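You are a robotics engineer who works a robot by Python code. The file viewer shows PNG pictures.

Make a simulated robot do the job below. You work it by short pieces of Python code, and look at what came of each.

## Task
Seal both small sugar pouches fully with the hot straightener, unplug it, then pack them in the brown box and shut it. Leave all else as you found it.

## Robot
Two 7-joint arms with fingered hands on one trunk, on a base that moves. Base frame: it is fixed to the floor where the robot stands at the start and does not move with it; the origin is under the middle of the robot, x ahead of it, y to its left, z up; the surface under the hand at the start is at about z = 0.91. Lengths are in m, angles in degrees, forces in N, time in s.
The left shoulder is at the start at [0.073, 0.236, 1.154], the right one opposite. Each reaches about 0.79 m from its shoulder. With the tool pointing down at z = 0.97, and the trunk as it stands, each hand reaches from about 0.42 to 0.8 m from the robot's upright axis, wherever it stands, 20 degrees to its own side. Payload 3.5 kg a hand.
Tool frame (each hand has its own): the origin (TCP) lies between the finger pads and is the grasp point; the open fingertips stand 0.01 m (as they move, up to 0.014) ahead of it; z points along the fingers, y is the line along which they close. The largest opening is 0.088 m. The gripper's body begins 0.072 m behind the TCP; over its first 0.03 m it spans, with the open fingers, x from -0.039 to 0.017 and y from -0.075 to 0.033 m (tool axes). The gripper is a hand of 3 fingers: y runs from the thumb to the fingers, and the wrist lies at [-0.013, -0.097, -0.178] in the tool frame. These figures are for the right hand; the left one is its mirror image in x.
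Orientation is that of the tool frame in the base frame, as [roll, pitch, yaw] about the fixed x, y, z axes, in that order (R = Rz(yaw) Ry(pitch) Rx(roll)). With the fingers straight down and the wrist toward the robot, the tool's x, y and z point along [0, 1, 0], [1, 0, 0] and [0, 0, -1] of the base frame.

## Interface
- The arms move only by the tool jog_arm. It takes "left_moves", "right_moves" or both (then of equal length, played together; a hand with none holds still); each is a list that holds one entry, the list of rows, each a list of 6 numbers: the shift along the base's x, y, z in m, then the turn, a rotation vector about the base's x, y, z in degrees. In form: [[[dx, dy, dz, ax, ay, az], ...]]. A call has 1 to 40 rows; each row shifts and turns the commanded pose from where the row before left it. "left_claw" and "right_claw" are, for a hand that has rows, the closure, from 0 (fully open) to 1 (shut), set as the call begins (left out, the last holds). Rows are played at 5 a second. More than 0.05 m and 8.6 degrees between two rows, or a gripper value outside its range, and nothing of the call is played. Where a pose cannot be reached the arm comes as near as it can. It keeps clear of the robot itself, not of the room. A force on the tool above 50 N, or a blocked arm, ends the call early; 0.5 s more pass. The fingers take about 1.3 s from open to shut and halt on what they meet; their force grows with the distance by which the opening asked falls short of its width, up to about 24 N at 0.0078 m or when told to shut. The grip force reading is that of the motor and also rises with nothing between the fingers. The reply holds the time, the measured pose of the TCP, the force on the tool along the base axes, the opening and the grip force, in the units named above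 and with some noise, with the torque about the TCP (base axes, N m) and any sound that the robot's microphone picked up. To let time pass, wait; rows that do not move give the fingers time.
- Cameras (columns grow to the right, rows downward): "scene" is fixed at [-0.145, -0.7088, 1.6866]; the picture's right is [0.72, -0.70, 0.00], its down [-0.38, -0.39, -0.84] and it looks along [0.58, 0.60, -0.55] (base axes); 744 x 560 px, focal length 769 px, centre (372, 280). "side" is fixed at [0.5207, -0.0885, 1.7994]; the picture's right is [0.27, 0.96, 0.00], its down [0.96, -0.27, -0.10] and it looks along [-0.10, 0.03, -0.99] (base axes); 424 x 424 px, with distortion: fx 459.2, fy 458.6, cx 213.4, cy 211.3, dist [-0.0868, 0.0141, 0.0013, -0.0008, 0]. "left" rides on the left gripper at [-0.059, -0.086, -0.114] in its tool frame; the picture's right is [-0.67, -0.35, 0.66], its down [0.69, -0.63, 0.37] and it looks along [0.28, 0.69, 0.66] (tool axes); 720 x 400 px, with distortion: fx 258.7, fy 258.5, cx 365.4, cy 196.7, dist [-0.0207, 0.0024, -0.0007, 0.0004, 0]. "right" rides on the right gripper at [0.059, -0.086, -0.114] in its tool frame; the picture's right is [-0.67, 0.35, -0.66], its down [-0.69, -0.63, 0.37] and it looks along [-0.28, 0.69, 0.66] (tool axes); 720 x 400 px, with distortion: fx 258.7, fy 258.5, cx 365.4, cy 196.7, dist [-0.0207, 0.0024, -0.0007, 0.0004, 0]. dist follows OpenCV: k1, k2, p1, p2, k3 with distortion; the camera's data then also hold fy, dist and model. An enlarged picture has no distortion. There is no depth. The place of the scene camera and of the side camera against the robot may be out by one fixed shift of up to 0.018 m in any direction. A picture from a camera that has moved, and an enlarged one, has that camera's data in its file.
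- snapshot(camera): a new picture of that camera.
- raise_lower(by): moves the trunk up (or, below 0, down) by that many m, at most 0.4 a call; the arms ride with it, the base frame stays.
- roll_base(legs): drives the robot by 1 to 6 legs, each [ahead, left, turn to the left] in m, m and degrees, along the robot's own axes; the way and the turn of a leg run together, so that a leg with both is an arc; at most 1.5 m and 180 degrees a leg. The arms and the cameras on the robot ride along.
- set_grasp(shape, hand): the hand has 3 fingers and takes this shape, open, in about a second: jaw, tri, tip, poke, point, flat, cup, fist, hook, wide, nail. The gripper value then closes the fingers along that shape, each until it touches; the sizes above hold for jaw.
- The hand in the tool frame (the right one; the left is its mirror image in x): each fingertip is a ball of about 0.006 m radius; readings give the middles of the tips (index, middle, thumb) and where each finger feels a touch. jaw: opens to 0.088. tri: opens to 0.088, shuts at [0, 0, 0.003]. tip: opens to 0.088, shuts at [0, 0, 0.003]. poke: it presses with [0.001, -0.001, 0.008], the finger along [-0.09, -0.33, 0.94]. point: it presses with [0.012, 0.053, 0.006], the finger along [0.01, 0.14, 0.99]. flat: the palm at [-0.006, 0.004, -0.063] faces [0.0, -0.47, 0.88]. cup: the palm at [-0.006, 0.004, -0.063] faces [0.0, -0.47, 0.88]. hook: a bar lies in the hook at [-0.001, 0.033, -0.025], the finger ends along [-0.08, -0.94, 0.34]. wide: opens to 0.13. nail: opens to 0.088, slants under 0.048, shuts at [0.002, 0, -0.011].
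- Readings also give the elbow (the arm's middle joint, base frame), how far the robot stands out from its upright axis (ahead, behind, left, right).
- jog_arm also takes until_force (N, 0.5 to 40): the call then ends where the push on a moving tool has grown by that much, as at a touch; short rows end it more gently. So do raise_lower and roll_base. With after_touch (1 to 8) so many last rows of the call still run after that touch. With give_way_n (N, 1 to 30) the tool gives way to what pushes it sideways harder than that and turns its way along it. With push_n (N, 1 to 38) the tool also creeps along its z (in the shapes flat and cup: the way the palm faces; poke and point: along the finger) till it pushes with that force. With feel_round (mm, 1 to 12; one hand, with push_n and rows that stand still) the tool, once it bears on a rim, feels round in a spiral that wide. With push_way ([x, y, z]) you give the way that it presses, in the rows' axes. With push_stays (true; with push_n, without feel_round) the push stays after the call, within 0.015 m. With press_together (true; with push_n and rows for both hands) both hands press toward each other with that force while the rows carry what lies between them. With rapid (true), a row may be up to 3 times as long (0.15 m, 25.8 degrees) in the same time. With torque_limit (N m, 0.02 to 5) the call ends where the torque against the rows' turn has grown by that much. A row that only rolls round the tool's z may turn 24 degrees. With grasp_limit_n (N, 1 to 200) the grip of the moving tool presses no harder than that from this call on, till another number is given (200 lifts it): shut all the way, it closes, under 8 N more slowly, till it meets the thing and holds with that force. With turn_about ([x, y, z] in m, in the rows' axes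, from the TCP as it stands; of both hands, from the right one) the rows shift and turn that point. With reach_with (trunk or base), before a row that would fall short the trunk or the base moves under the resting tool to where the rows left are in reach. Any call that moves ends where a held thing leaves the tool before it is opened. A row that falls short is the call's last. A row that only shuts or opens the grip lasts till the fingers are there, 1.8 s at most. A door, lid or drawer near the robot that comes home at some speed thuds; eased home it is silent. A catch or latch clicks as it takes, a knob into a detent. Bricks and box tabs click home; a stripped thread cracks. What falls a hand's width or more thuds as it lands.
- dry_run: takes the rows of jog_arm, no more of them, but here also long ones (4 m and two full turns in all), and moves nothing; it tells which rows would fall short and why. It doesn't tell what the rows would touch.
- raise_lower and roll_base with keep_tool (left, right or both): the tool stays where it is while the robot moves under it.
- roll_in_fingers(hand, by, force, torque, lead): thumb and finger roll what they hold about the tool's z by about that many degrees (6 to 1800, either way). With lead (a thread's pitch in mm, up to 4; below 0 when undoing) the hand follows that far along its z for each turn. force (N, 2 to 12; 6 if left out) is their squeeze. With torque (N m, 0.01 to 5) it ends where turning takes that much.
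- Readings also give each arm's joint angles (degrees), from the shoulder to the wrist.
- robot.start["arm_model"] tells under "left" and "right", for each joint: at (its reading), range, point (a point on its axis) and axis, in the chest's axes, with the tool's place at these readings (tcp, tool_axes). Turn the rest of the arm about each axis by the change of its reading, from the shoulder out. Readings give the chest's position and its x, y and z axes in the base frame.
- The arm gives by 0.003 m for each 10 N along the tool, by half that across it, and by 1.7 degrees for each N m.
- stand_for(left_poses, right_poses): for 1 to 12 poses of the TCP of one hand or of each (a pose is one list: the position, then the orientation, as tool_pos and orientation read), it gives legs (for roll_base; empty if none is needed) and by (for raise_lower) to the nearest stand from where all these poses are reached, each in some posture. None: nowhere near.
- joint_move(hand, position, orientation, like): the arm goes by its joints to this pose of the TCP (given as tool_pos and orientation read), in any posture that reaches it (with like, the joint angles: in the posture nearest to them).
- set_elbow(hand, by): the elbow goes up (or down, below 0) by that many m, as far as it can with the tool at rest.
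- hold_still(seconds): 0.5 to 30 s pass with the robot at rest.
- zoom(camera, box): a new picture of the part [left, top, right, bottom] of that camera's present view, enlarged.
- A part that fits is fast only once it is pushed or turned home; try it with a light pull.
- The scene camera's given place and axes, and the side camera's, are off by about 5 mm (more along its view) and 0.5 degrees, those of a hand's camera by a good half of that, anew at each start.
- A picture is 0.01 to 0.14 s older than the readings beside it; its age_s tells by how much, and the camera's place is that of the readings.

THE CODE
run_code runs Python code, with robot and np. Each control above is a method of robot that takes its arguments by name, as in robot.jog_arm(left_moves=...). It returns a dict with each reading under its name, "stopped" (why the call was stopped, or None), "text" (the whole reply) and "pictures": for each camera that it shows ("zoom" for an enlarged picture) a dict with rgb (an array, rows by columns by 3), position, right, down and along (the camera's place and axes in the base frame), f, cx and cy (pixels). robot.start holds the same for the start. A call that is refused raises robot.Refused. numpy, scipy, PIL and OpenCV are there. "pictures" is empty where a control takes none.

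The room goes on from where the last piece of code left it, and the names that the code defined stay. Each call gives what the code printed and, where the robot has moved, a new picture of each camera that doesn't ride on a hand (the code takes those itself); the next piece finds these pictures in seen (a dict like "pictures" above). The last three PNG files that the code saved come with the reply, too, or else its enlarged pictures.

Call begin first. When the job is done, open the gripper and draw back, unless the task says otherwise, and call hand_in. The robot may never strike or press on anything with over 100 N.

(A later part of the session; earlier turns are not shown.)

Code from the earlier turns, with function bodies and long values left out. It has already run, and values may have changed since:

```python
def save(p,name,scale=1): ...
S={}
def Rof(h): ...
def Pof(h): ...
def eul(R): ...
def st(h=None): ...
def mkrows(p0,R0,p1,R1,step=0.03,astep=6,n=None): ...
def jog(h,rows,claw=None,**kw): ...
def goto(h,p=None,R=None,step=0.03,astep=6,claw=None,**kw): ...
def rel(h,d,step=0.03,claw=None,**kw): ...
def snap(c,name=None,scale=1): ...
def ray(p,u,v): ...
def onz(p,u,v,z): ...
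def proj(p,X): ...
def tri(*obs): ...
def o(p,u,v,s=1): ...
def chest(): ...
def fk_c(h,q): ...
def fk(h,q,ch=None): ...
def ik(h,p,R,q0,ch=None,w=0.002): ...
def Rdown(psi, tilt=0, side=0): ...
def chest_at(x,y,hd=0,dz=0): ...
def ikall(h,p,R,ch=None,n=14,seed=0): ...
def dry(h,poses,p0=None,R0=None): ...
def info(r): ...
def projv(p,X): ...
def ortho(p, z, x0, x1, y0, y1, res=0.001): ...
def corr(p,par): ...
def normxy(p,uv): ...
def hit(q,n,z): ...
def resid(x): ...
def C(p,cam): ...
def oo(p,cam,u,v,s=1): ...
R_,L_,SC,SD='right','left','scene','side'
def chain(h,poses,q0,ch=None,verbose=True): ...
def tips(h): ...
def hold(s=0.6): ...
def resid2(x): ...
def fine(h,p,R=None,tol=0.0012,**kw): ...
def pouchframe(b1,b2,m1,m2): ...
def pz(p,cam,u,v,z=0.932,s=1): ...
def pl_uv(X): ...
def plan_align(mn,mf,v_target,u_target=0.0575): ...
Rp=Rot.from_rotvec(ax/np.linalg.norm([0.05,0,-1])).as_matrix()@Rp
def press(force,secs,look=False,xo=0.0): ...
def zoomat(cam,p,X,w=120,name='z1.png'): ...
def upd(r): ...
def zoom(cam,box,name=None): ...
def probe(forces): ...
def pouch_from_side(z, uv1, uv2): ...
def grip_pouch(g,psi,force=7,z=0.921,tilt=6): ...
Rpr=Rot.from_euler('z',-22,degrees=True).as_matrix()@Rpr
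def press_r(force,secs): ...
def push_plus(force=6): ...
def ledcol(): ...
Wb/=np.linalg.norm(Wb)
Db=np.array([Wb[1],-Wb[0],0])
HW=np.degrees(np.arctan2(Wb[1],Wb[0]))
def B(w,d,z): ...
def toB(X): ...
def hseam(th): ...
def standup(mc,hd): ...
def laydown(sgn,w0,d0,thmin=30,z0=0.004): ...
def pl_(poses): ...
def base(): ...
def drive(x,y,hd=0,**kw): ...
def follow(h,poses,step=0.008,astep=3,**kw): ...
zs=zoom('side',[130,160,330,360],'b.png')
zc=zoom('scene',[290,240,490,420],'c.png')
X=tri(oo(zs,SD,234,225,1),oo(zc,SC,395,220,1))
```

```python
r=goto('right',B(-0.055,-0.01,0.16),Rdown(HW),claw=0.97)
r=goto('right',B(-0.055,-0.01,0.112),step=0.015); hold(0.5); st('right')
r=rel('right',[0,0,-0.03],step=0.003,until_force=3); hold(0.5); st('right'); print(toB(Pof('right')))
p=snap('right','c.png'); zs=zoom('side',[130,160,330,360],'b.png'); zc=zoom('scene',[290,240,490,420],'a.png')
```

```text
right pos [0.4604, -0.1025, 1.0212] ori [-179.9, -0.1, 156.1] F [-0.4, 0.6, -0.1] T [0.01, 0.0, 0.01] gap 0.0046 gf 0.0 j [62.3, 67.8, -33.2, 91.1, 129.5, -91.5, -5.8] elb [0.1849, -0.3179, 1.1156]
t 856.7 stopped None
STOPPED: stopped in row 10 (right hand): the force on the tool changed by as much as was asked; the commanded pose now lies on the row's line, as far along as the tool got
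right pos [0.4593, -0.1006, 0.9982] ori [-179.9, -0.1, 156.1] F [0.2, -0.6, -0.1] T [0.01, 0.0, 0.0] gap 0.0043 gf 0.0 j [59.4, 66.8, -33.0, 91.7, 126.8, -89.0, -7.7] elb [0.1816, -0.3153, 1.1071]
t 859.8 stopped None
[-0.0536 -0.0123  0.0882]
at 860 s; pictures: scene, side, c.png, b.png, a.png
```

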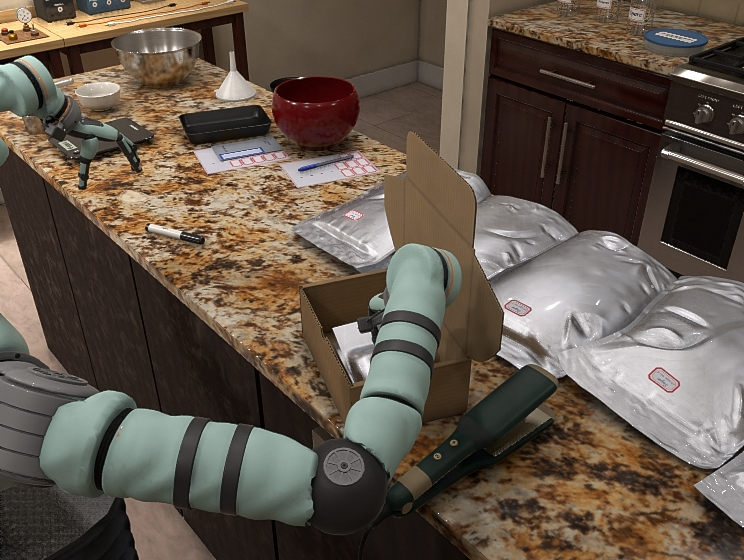

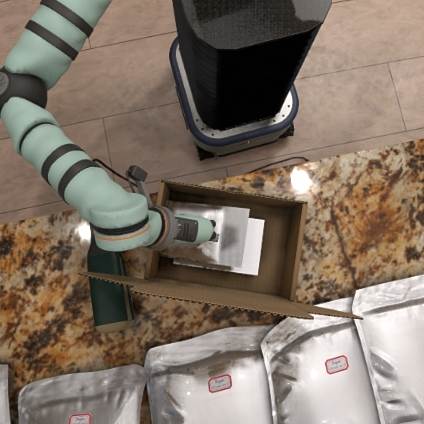

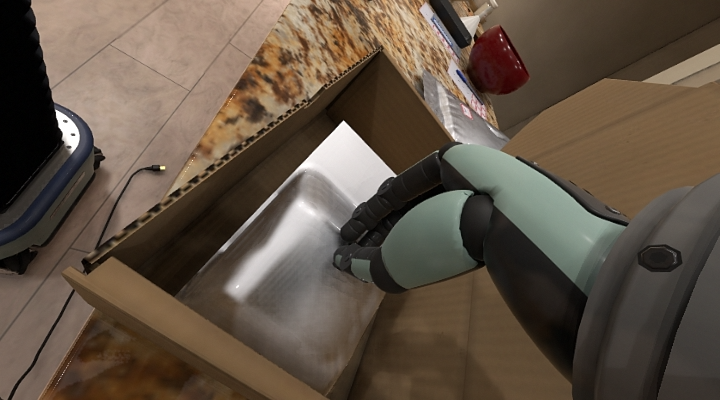

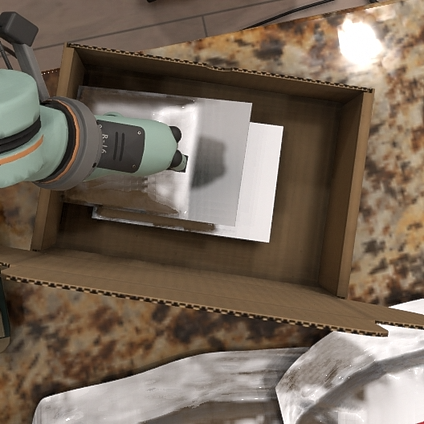

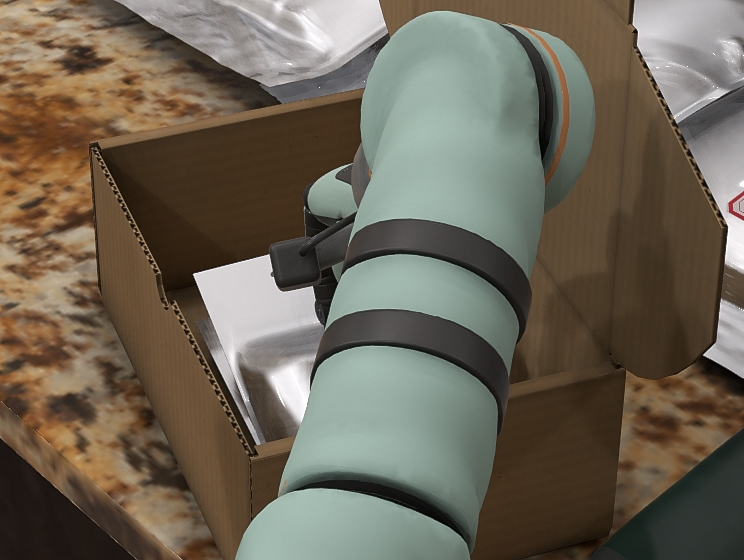

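```python
d=(Wb*0.03+Db*0.008)/10
r=jog('right',[[0]*6]*3+[list(map(float,np.r_[d,0,0,0]))]*10,push_n=4); st('right'); print(toB(Pof('right')))
p=snap('right','c.png'); zs=zoom('side',[130,160,330,360],'b.png'); zc=zoom('scene',[290,240,490,420],'a.png')
```

```text
right pos [0.4791, -0.0756, 0.9904] ori [-179.8, -0.1, 156.1] F [0.1, -0.2, 0.7] T [0.01, 0.02, 0.02] gap 0.0035 gf 0.1 j [63.1, 61.5, -35.6, 87.4, 123.7, -89.1, -6.8] elb [0.2021, -0.2943, 1.0995]
t 862.9 stopped None
[-0.0227 -0.0045  0.0804]
at 863 s; pictures: scene, side, c.png, b.png, a.png
```

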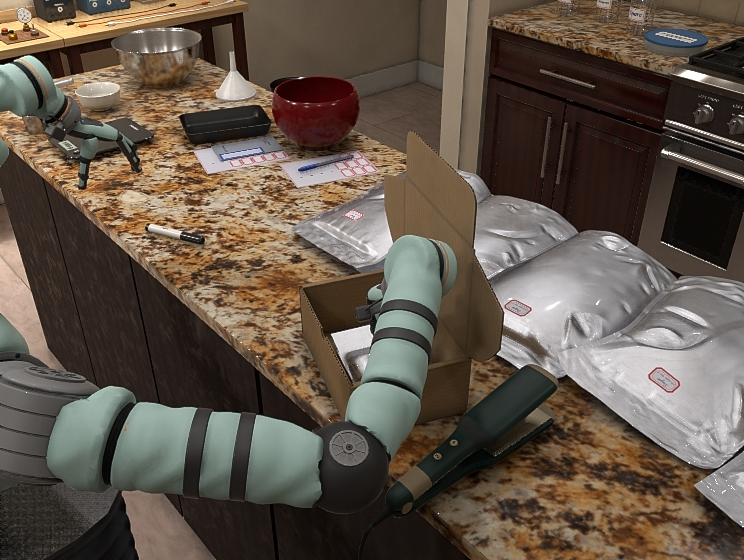

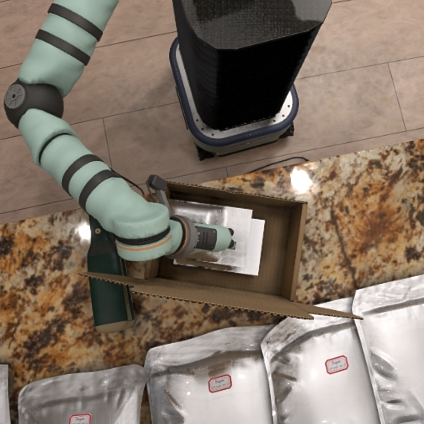

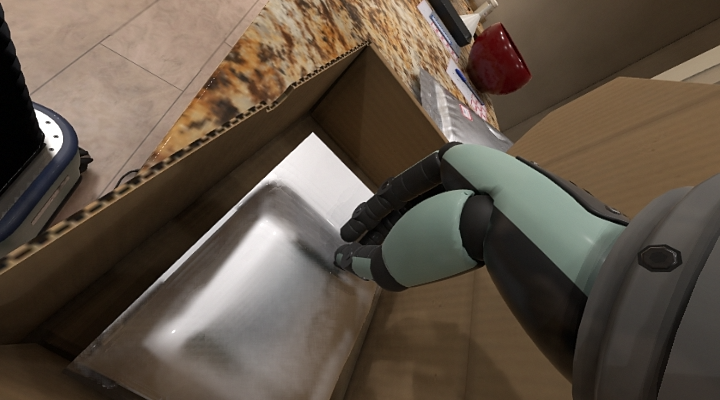

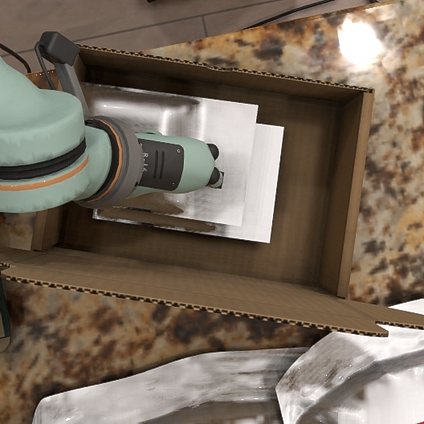

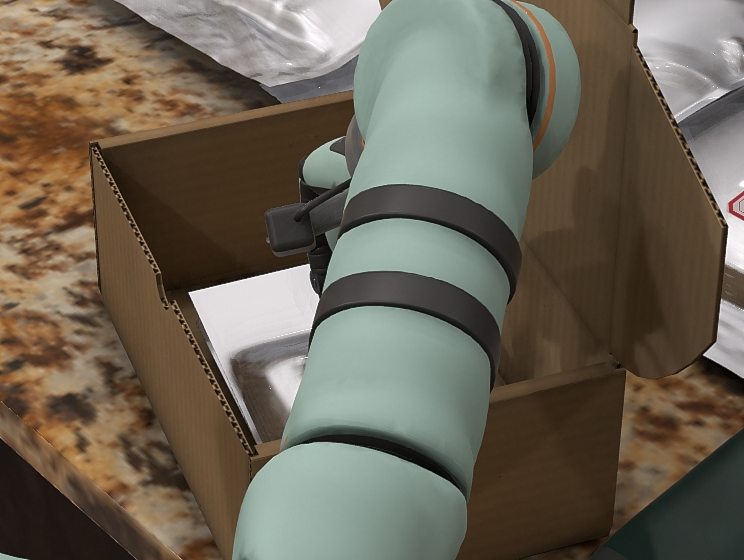

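```python
r=goto('right',B(-0.03,-0.01,0.125),step=0.008)
r=goto('right',B(-0.061,-0.01,0.125),step=0.015,claw=0.12); hold(0.5); st('right'); print(S['right_fingertips'] if 'right_fingertips' in S else '')
r=rel('right',[0,0,-0.06],step=0.003,until_force=3.5); hold(0.5); st('right'); print(toB(Pof('right'))); print([ (k,S[k]) for k in S if k.startswith('right') and 'touch' in k])
p=snap('right','c.png'); zs=zoom('side',[130,160,330,360],'b.png'); zc=zoom('scene',[290,240,490,420],'a.png')
```

```text
right pos [0.4571, -0.1095, 1.0347] ori [-179.9, -0.1, 156.1] F [-0.7, 0.3, 0.1] T [0.0, -0.01, 0.0] gap 0.077 gf 0.0 j [63.3, 69.2, -33.0, 90.8, 131.7, -92.8, -5.6] elb [0.1817, -0.3185, 1.1289]
t 866.5 stopped None
[[0.0054, 0.0452, 0.0027], [-0.009, 0.0452, 0.0032], [0.0011, -0.0454, 0.0019]]
STOPPED: stopped in row 20 (right hand): the force on the tool changed by as much as was asked; the commanded pose now lies on the row's line, as far along as the tool got
right pos [0.4597, -0.1079, 0.9813] ori [-179.9, 0.0, 156.1] F [-0.2, -0.9, 4.1] T [0.01, -0.03, 0.02] gap 0.0806 gf 4.9 j [56.6, 66.8, -32.6, 91.6, 125.7, -87.2, -10.2] elb [0.1756, -0.3173, 1.0963]
t 871.6 stopped None
[-0.0601 -0.0089  0.0713]
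[('right_touch', [[0.0048, 0.0414, 0.0074], [-0.0093, 0.0432, 0.0085], [0.0002, -0.0424, 0.0072]])]
at 872 s; pictures: scene, side, c.png, b.png, a.png
```

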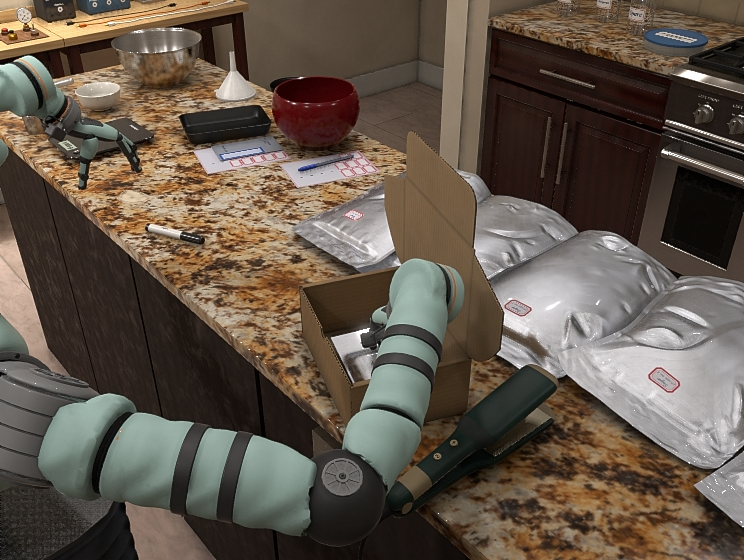

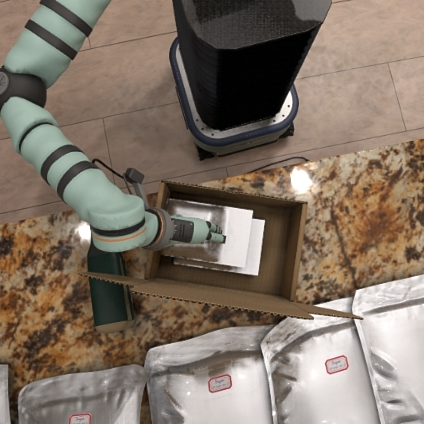

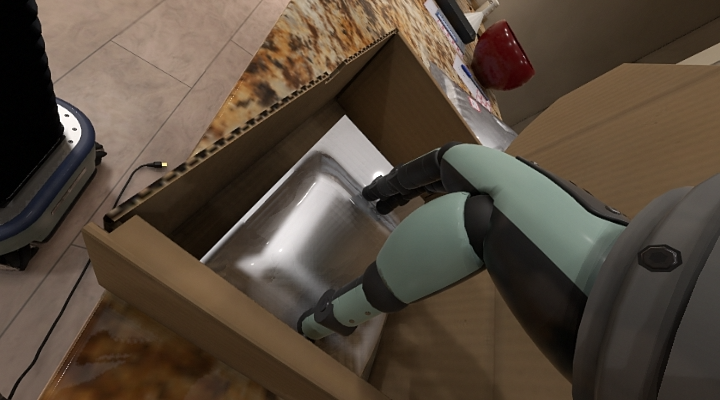

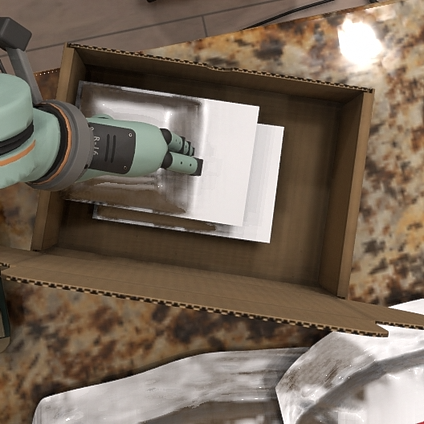

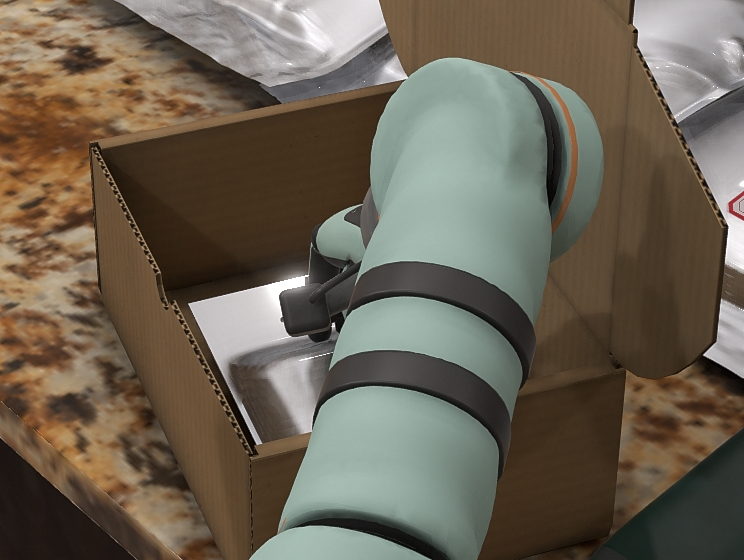

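```python
r=rel('right',Wb*0.036+Db*0.009+np.array([0,0,0.0005]),step=0.003); hold(0.5); st('right'); print(toB(Pof('right'))); print(S['right_touch'])
p=snap('right','c.png'); zs=zoom('side',[130,160,330,360],'b.png'); zc=zoom('scene',[290,240,490,420],'a.png')
```

```text
right pos [0.4819, -0.0804, 0.9809] ori [-179.7, 0.0, 156.1] F [-1.2, -1.2, 6.8] T [-0.13, 0.09, 0.01] gap 0.077 gf 1.4 j [62.0, 61.3, -35.7, 86.8, 123.0, -88.3, -8.3] elb [0.2029, -0.2978, 1.0963]
t 875.2 stopped None
[-0.0259  0.      0.0709]
[[0.0041, 0.0405, 0.0081], [-0.0087, 0.0424, 0.0077], [0.0002, -0.0455, 0.0057]]
at 875 s; pictures: scene, side, c.png, b.png, a.png
```

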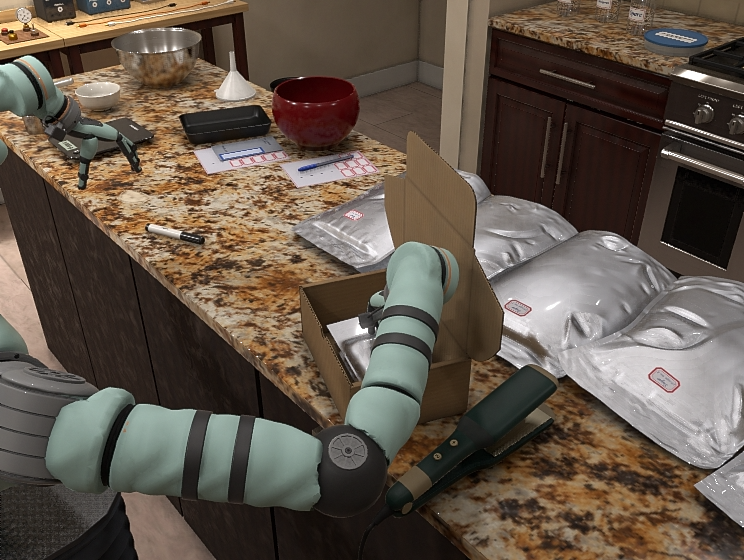

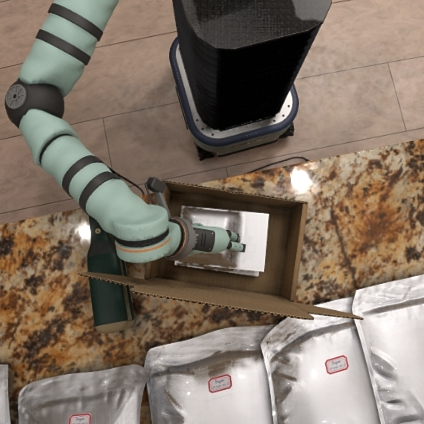

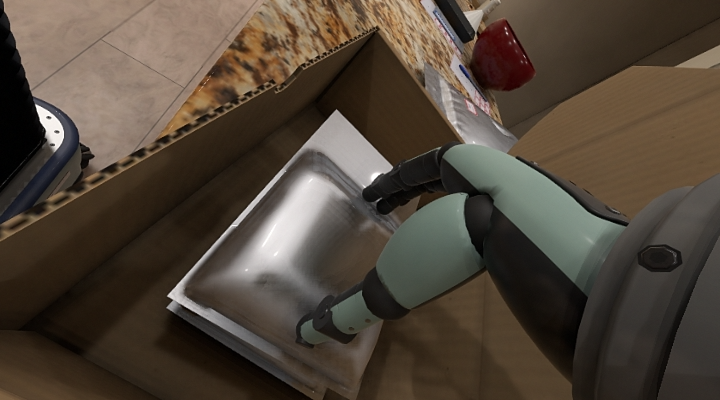

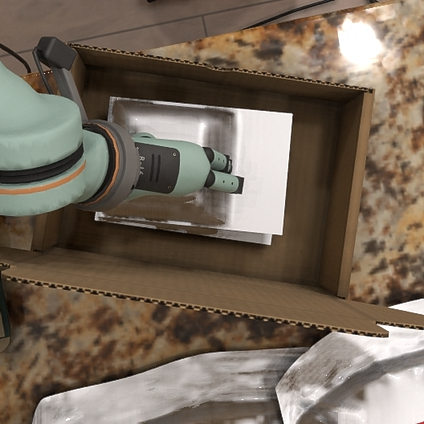

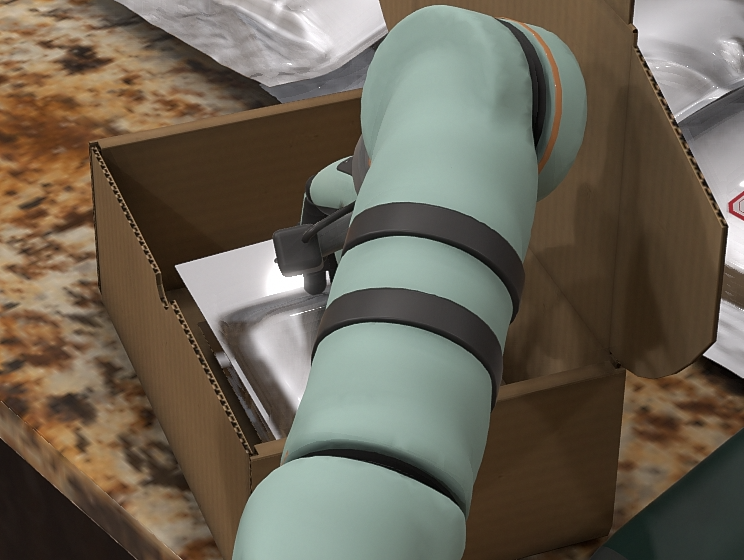

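```python
r=rel('right',[0,0,0.02],step=0.003); r=goto('right',B(-0.03,-0.02,0.2),step=0.02)
r=goto('right',B(-0.12,-0.16,0.26),Rdown(30,0),claw=0.5); st('right')
ps=snap('side'); zs=zoom('side',[70,120,370,420],'b.png'); zc=zoom('scene',[270,110,540,440],'a.png'); p=snap('right','c.png',2)
```

```text
STOPPED: stopped in row 4 (right hand): the held thing left the tool; the commanded pose is now the measured one
right pos [0.2965, -0.1011, 1.1703] ori [-179.8, -0.2, 120.2] F [-0.4, -0.4, -0.9] T [0.01, 0.0, 0.0] gap 0.0423 gf 0.1 j [75.4, 105.9, -29.5, 128.6, 137.6, -85.1, 48.2] elb [0.0395, -0.3636, 1.2553]
t 880.7 stopped None
at 881 s; pictures: scene, side, b.png, a.png, c.png
```

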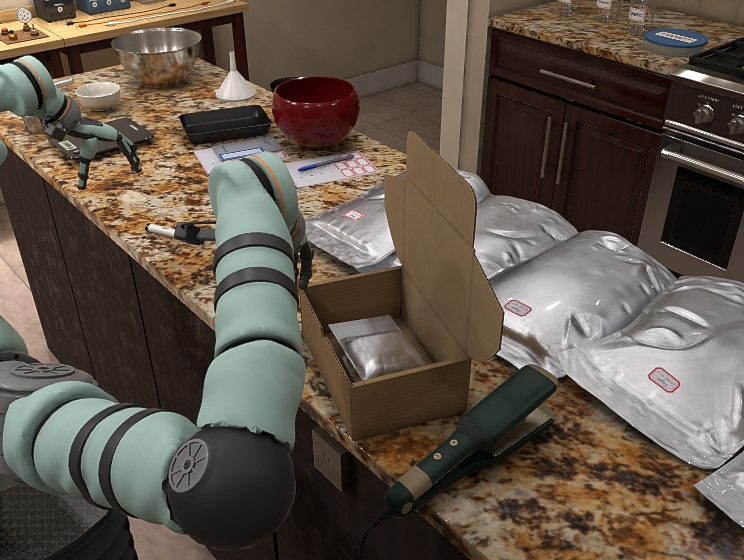

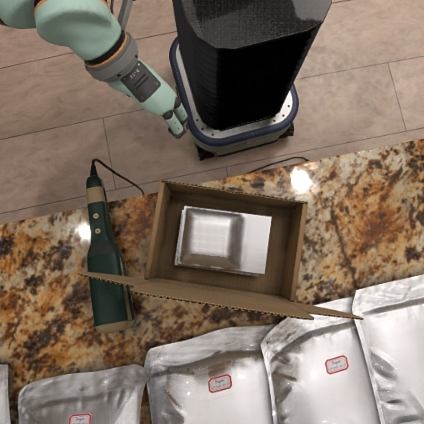

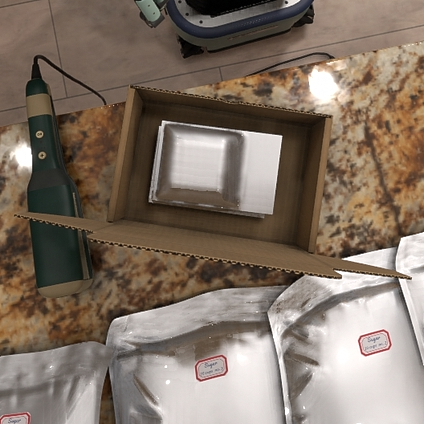

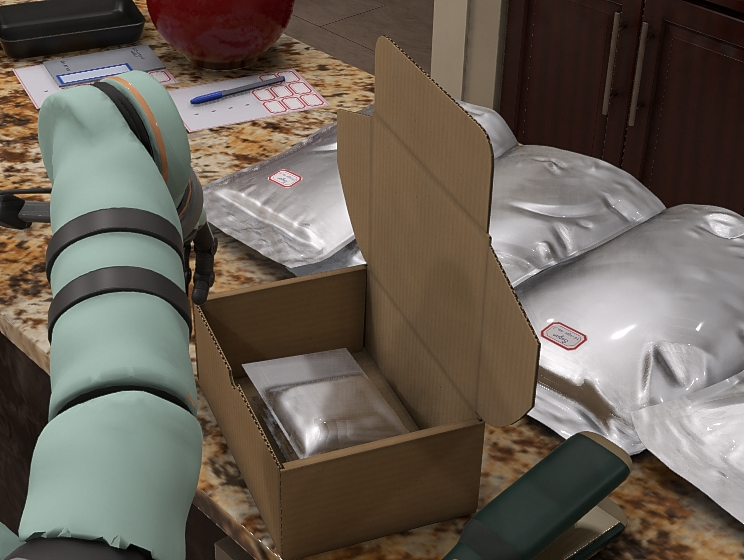

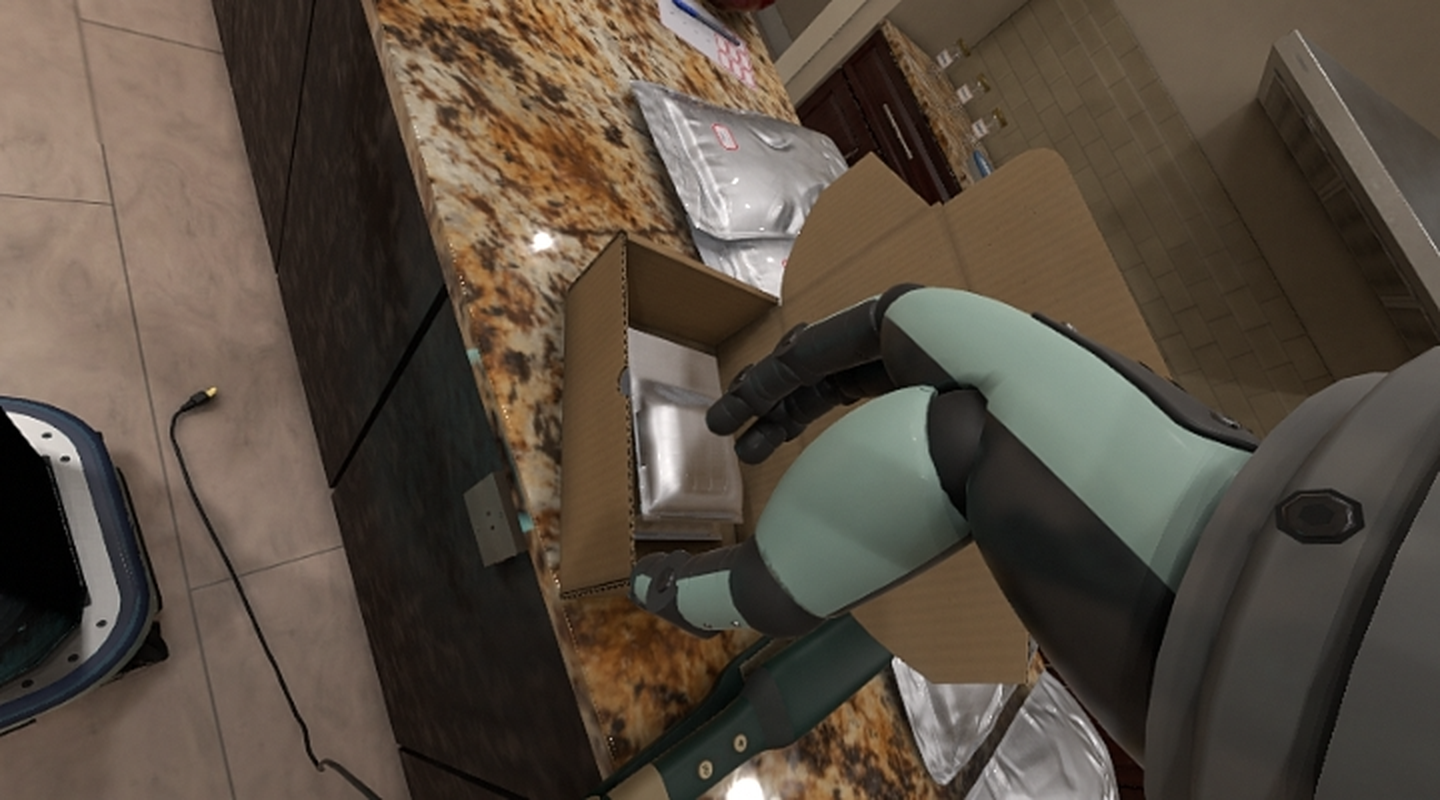

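```python
from PIL import Image
sp=robot.start['pictures']; print(sp.keys())
Image.fromarray(np.asarray(sp['scene']['rgb']).astype(np.uint8)).resize((1488,1120),Image.LANCZOS).save('a.png')
Image.fromarray(np.asarray(sp['side']['rgb']).astype(np.uint8)).resize((1272,1272),Image.LANCZOS).save('b.png')
for a,b in [((282,135),(243,363)),((274,214),(347,348))]:
    X,e=tri(oo(zs,SD,*a),oo(zc,SC,*b)); print(np.round(toB(X),4),e)
print({k:S[k] for k in S if not k.startswith('left') and not k.startswith('right')})
```

```text
dict_keys(['scene', 'right', 'left', 'side'])
[ 0.074  -0.0567  0.0547] [0.0011, 0.0011]
[0.0792 0.0483 0.0422] [0.0016, 0.0016]
{'stopped': None, 'clock': 880.7, 'trunk travel left (down, up)': [-0.223, 0.232], 'robot x, y, heading': [-0.078, 0.1529, -0.2], 'stands out': [0.494, 0.243, 0.589, 0.589], 'chest position': [-0.0616, 0.1547, 1.1461], 'chest axes': [[0.9896, -0.0008, -0.1437], [0.0008, 1.0, 0.0], [0.1437, -0.0001, 0.9896]], 'arm_model': {'left': {'at': [73.31, 59.93, -44.84, 114.85, 93.17, -110.92, 99.31], 'range': [[-66.0, 170.0], [-23.0, 147.0], [-147.0, 147.0], [2.0, 144.0], [-164.0, 164.0], [-164.0, 164.0], [-172.0, 172.0]], 'point': [[0.0363, 0.1735, 0.0008], [0.0554, 0.2367, 0.0144], [0.1189, 0.3009, 0.0144], [0.2863, 0.4318, 0.0252], [0.3406, 0.3608, 0.0601], [0.3997, 0.1872, 0.1248], [0.4388, 0.1872, 0.0861]], 'axis': [[0.0009, -0.9555, -0.2951], [0.2844, -0.2827, 0.9161], [-0.7035, -0.7107, -0.0009], [0.2614, -0.2575, -0.9303], [-0.304, 0.8927, -0.3326], [-0.9566, 0.1391, -0.2559], [-0.7109, 0.0001, 0.7033]], 'slides': [False, False, False, False, False, False, False], 'tcp': [0.5213, 0.1745, -0.0372], 'tool_axes': [[-0.0008, 1.0, -0.0009], [0.9895, 0.0009, 0.1445], [0.1445, -0.0008, -0.9895]]}, 'right': {'at': [76.74, 91.64, -46.11, 121.83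, -127.38, 91.66, -153.88], 'range': [[-66.0, 170.0], [-23.0, 147.0], [-147.0, 147.0], [2.0, 144.0], [-164.0, 164.0], [-164.0, 164.0], [-172.0, 172.0]], 'point': [[0.0363, -0.1725, 0.0009], [0.0556, -0.2354, 0.0156], [0.0791, -0.3202, 0.0362], [0.1581, -0.5083, 0.0967], [0.2294, -0.4547, 0.132], [0.3403, -0.3028, 0.1811], [0.3794, -0.3028, 0.1424]], 'axis': [[-0.001, -0.9552, 0.2959], [-0.2265, -0.288, -0.9305], [0.2602, -0.9385, 0.2272], [-0.4875, 0.0754, 0.8699], [0.5709, 0.7813, 0.2523], [0.0873, 0.7775, -0.6228], [0.7108, 0.0001, -0.7034]], 'slides': [False, False, False, False, False, False, False], 'tcp': [0.4619, -0.2901, 0.0191], 'tool_axes': [[-0.0002, 1.0, 0.0], [0.9895, 0.0002, 0.1444], [0.1444, 0.0, -0.9895]]}}, 'stopped in row 13 (right hand)': "the force on the tool changed by as much as was asked; the commanded pose now lies on the row's line, as far along as the tool got", 'heard': 'thud', 'stopped in row 11 (right hand)': 'the held thing left the tool; the commanded pose is now the measured one', 'a touch in row 17; it went on from row 19': '', 'a touch in row 19; it went on from row 20': '', 'a touch in row 14; it went on from row 19': '', 'stopped in row 7 (left hand)': "the force on the tool changed by as much as was asked; the commanded pose now lies on the row's line, as far along as the tool got", 'stopped in row 10 (right hand)': "the force on the tool changed by as much as was asked; the commanded pose now lies on the row's line, as far along as the tool got", 'stopped in row 20 (right hand)': "the force on the tool changed by as much as was asked; the commanded pose now lies on the row's line, as far along as the tool got", 'stopped in row 4 (right hand)': 'the held thing left the tool; the commanded pose is now the measured one'}
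at 881 s; pictures: a.png, b.png
```

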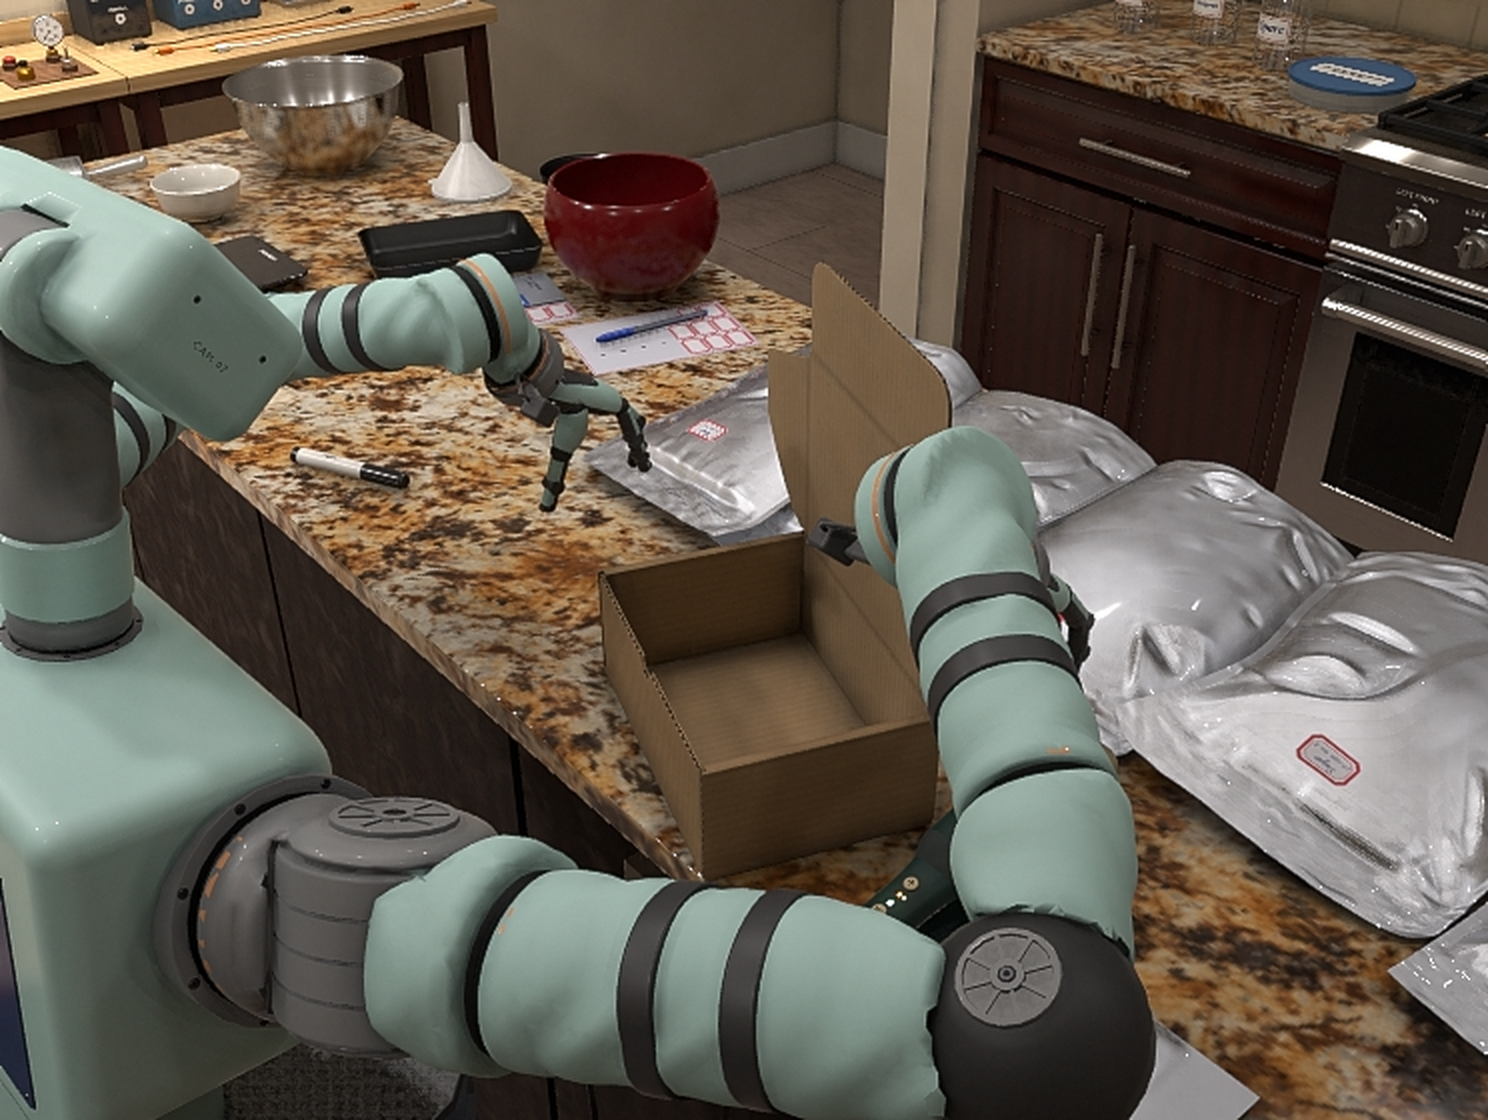

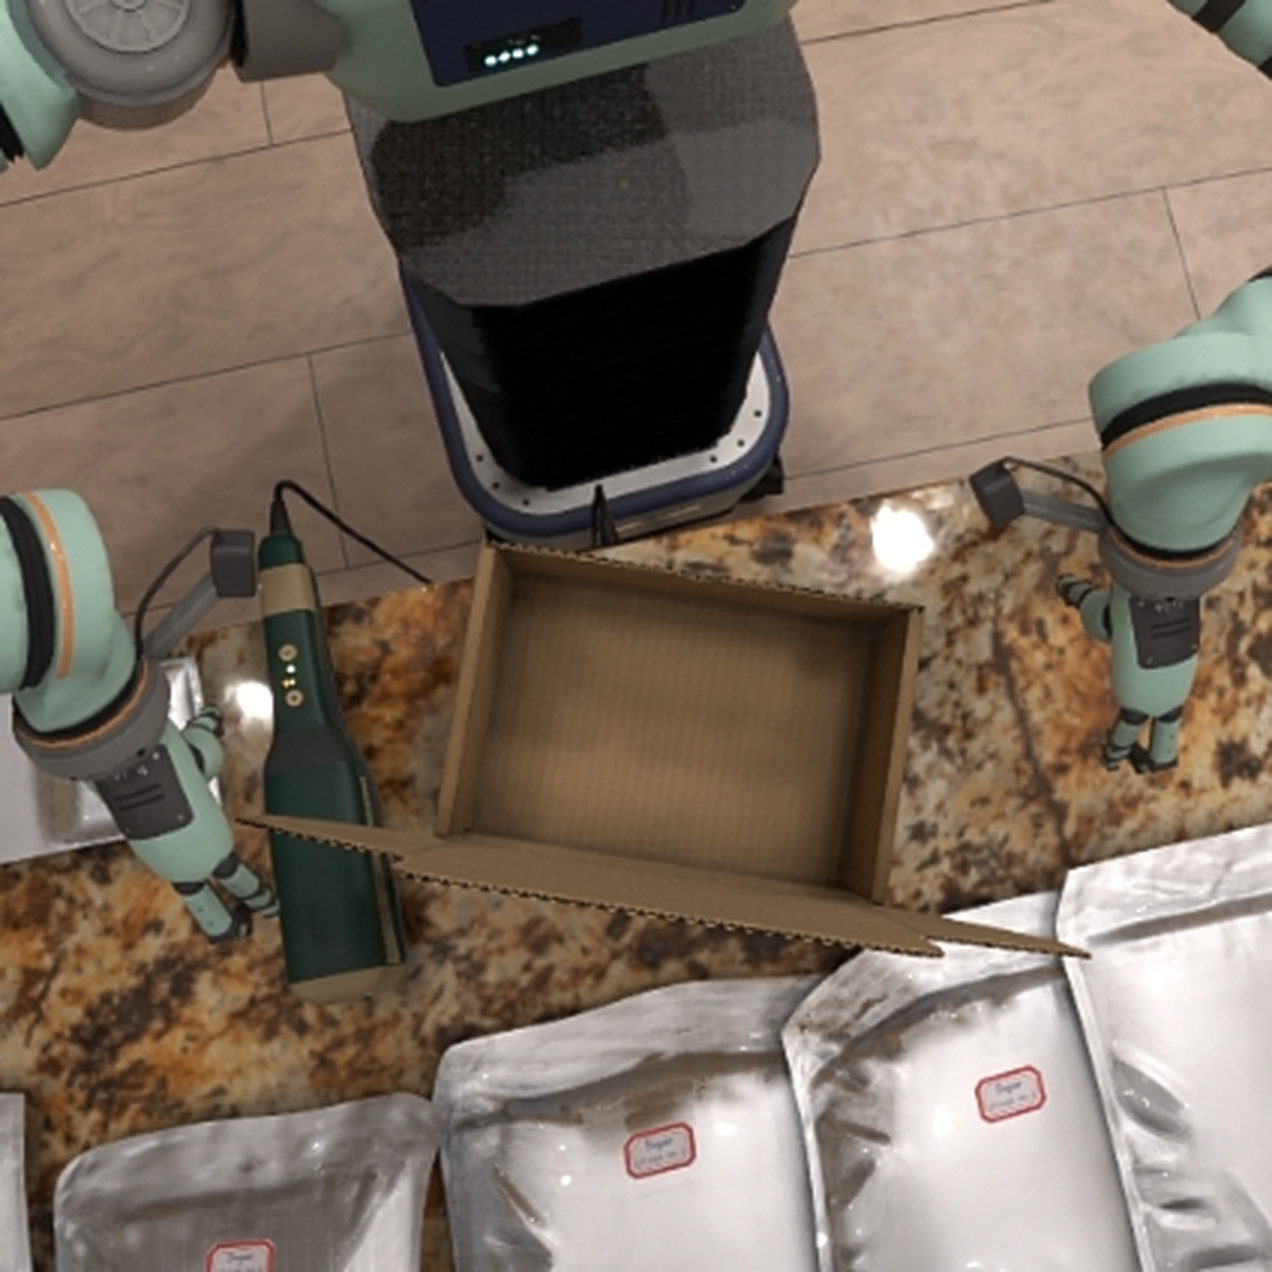

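```python
drive(-0.33,0.153,0); drive(-0.33,-0.40,0); st()
def Rside(h,yaw,pitch,nat=True):
    s=(1 if h=='left' else -1)*(1 if nat else -1)
    return Rdown(yaw+90*s,0,-s*(90-pitch))
for h in ['left']:
    for nat in (True,False):
        for yaw in (-40,-15):
            R_x=Rside(h,yaw,35,nat)
            print(h,nat,yaw,np.round(R_x[:,2],2),np.round(R_x[:,1],2))
            dry(h,[(np.array([0.16,-0.22,0.95]),R_x),(np.array([0.18,-0.25,0.7]),R_x)])
pl=snap('left','a.png',2); pr=snap('right','b.png',2)
```

```text
base [-0.325, 0.1526, -0.0]
base [-0.3334, -0.4046, -0.5]
left pos [0.0973, -0.1082, 1.1163] ori [179.9, -0.2, 89.4] F [0.3, -0.4, -0.5] T [-0.04, 0.0, 0.03] gap 0.0833 gf 0.1 j [82.5, 103.0, -49.5, 129.6, 113.3, -87.5, 79.0] elb [-0.1996, 0.109, 1.249]
right pos [0.0382, -0.6616, 1.1715] ori [-179.7, 0.1, 119.7] F [-0.5, 0.0, -0.8] T [-0.02, 0.03, 0.01] gap 0.0425 gf 0.1 j [75.6, 105.8, -29.5, 128.7, 137.5, -85.6, 48.4] elb [-0.2193, -0.9237, 1.2583]
t 886.8 stopped None
left True -40 [ 0.63 -0.53 -0.57] [0.64 0.77 0.  ]
8 every row is in reach
left fingertips at the last pose, as now bent (base frame): [[0.216, -0.213, 0.702], [0.212, -0.209, 0.69], [0.149, -0.288, 0.699]]
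left True -15 [ 0.79 -0.21 -0.57] [0.26 0.97 0.  ]
10 every row is in reach
left fingertips at the last pose, as now bent (base frame): [[0.199, -0.202, 0.702], [0.192, -0.2, 0.69], [0.169, -0.297, 0.699]]
left False -40 [ 0.63 -0.53 -0.57] [-0.64 -0.77  0.  ]
13 every row is in reach
left fingertips at the last pose, as now bent (base frame): [[0.148, -0.286, 0.695], [0.156, -0.292, 0.705], [0.214, -0.211, 0.699]]
left False -15 [ 0.79 -0.21 -0.57] [-0.26 -0.97  0.  ]
11 every row is in reach
left fingertips at the last pose, as now bent (base frame): [[0.167, -0.297, 0.694], [0.176, -0.299, 0.705], [0.195, -0.201, 0.699]]
at 887 s; pictures: scene, side, a.png, b.png
```

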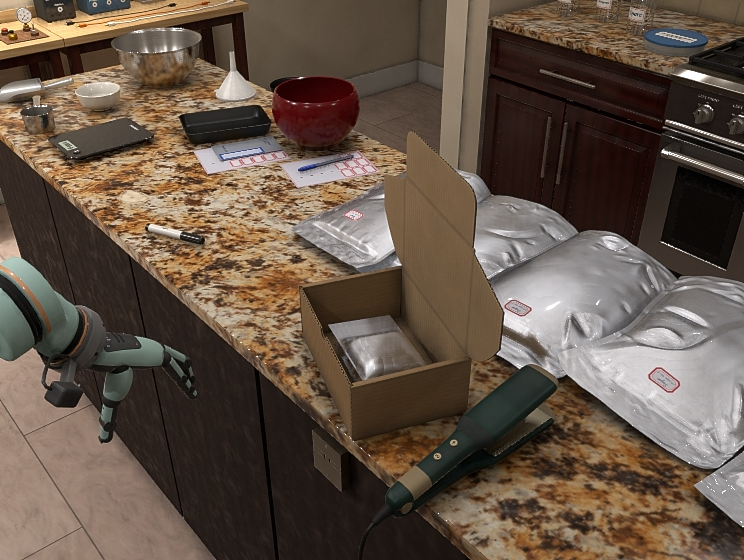

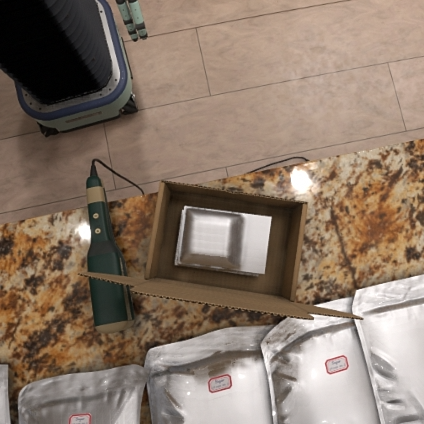

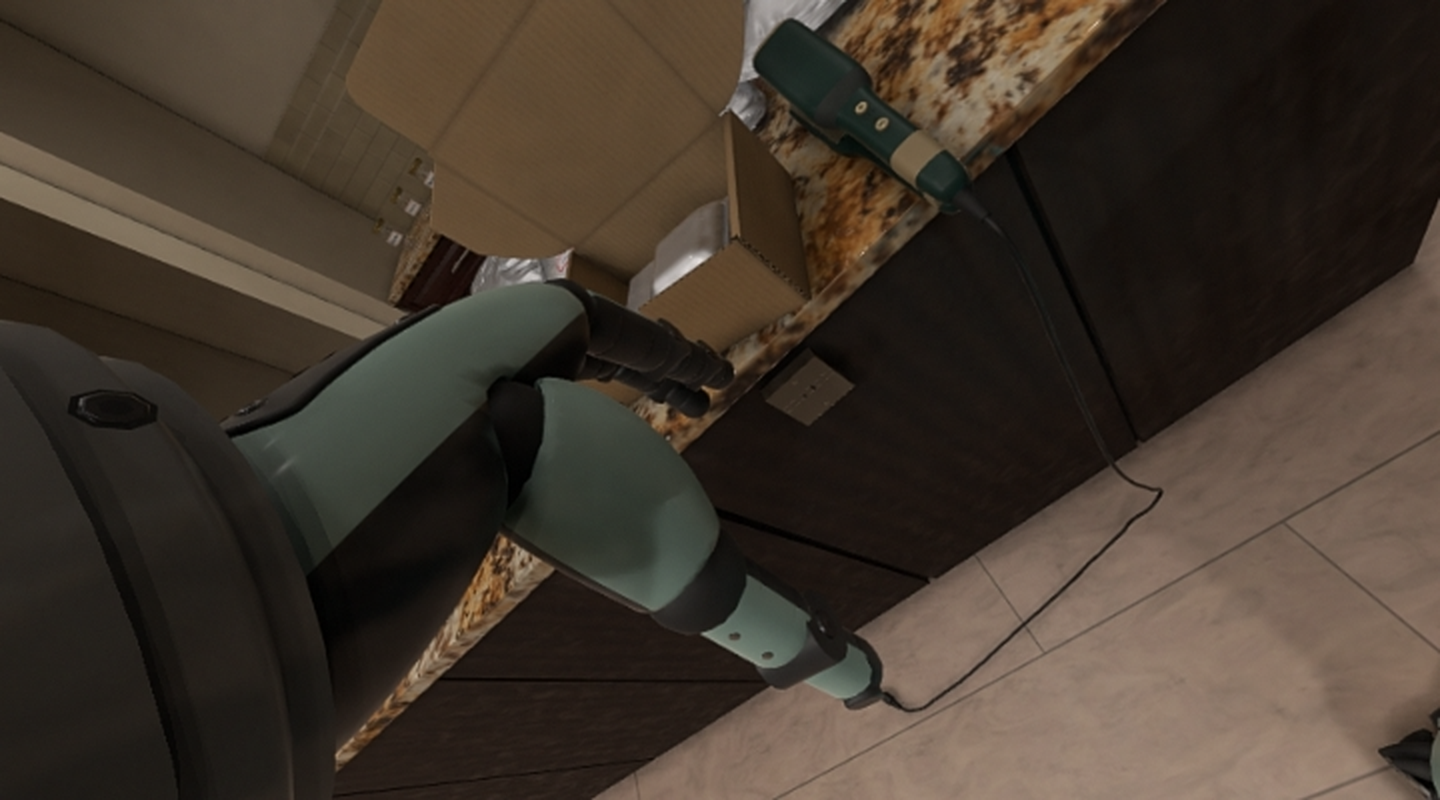

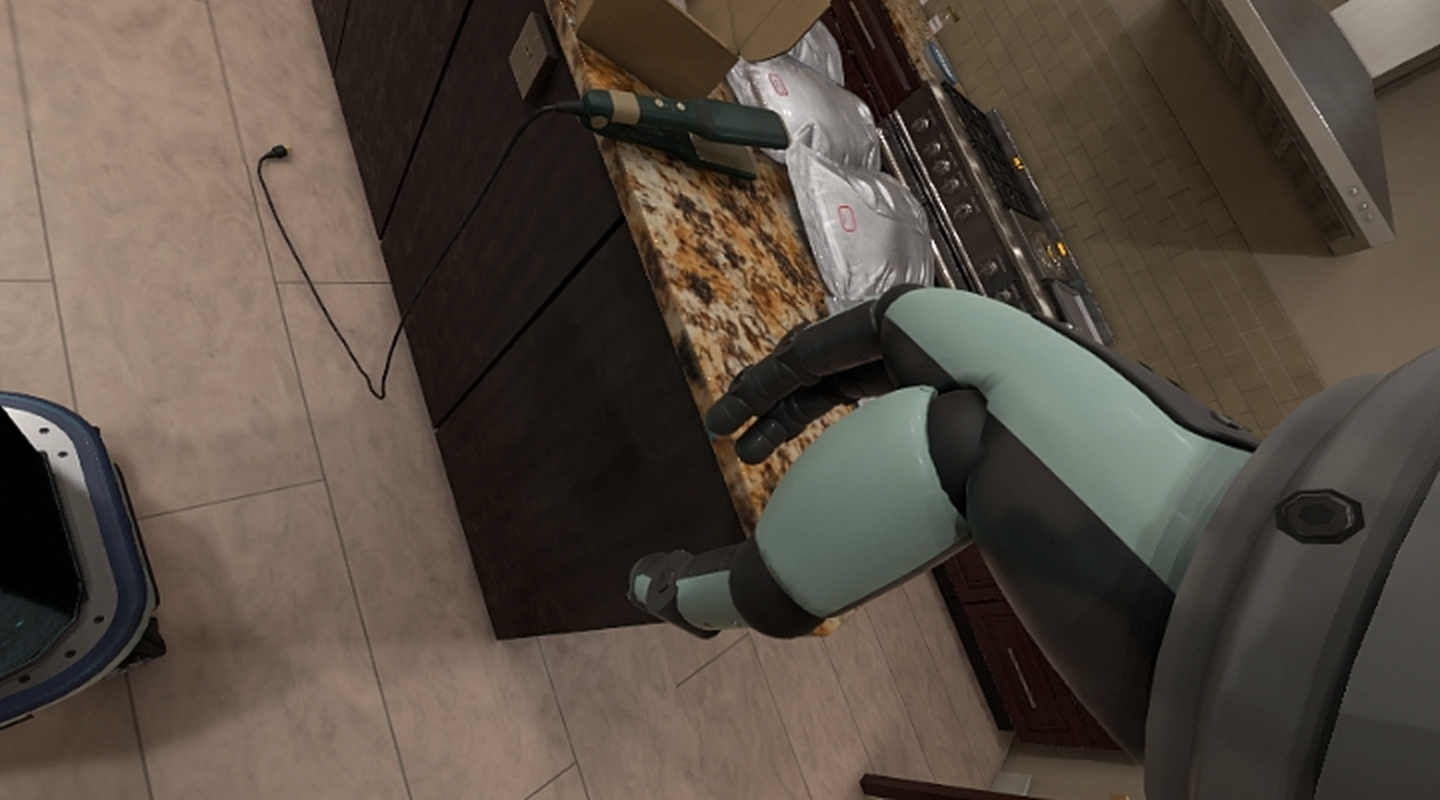

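```python
def densify(P,n=40):
    P=np.array(P,float); out=[]
    for a,b in zip(P[:-1],P[1:]): out+= [a+(b-a)*t for t in np.linspace(0,1,n,endpoint=False)]
    return out+[P[-1]]
def curve3(pA,cA,PA,pB,cB,PB,s=2):
    DB=densify(PB); res=[]
    for a in PA:
        best=min(((tri(oo(pA,cA,*a,s),oo(pB,cB,*b,s))) for b in DB),key=lambda t:t[1][0])
        res.append(best[0]); print(a,np.round(best[0],3),best[1][0])
    return np.array(res)
PL=[(985,217),(1005,238),(1022,272),(1045,320),(1068,375),(1090,422),(1112,463),(1130,481),(1160,491)]
PR=[(575,106),(555,107),(535,117),(515,143),(490,182),(462,228),(432,275),(405,318),(390,352),(383,397)]
CV=curve3(pl,L_,PL,pr,R_,PR)
print(np.cumsum(np.linalg.norm(np.diff(CV,axis=0),axis=1)))
```

```text
(985, 217) [ 0.278 -0.265  0.921] 0.0001
(1005, 238) [ 0.265 -0.265  0.906] 0.0001
(1022, 272) [ 0.26  -0.262  0.869] 0.0001
(1045, 320) [ 0.259 -0.259  0.799] 0.0002
(1068, 375) [ 0.259 -0.254  0.692] 0.0003
(1090, 422) [ 0.258 -0.249  0.566] 0.0002
(1112, 463) [ 0.254 -0.245  0.418] 0.0001
(1130, 481) [ 0.252 -0.253  0.31 ] 0.0001
(1160, 491) [ 0.257 -0.288  0.147] 0.001
[0.0203 0.0579 0.1274 0.235  0.3612 0.5088 0.6171 0.7835]
at 887 s; pictures: none, as the robot has not moved
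```

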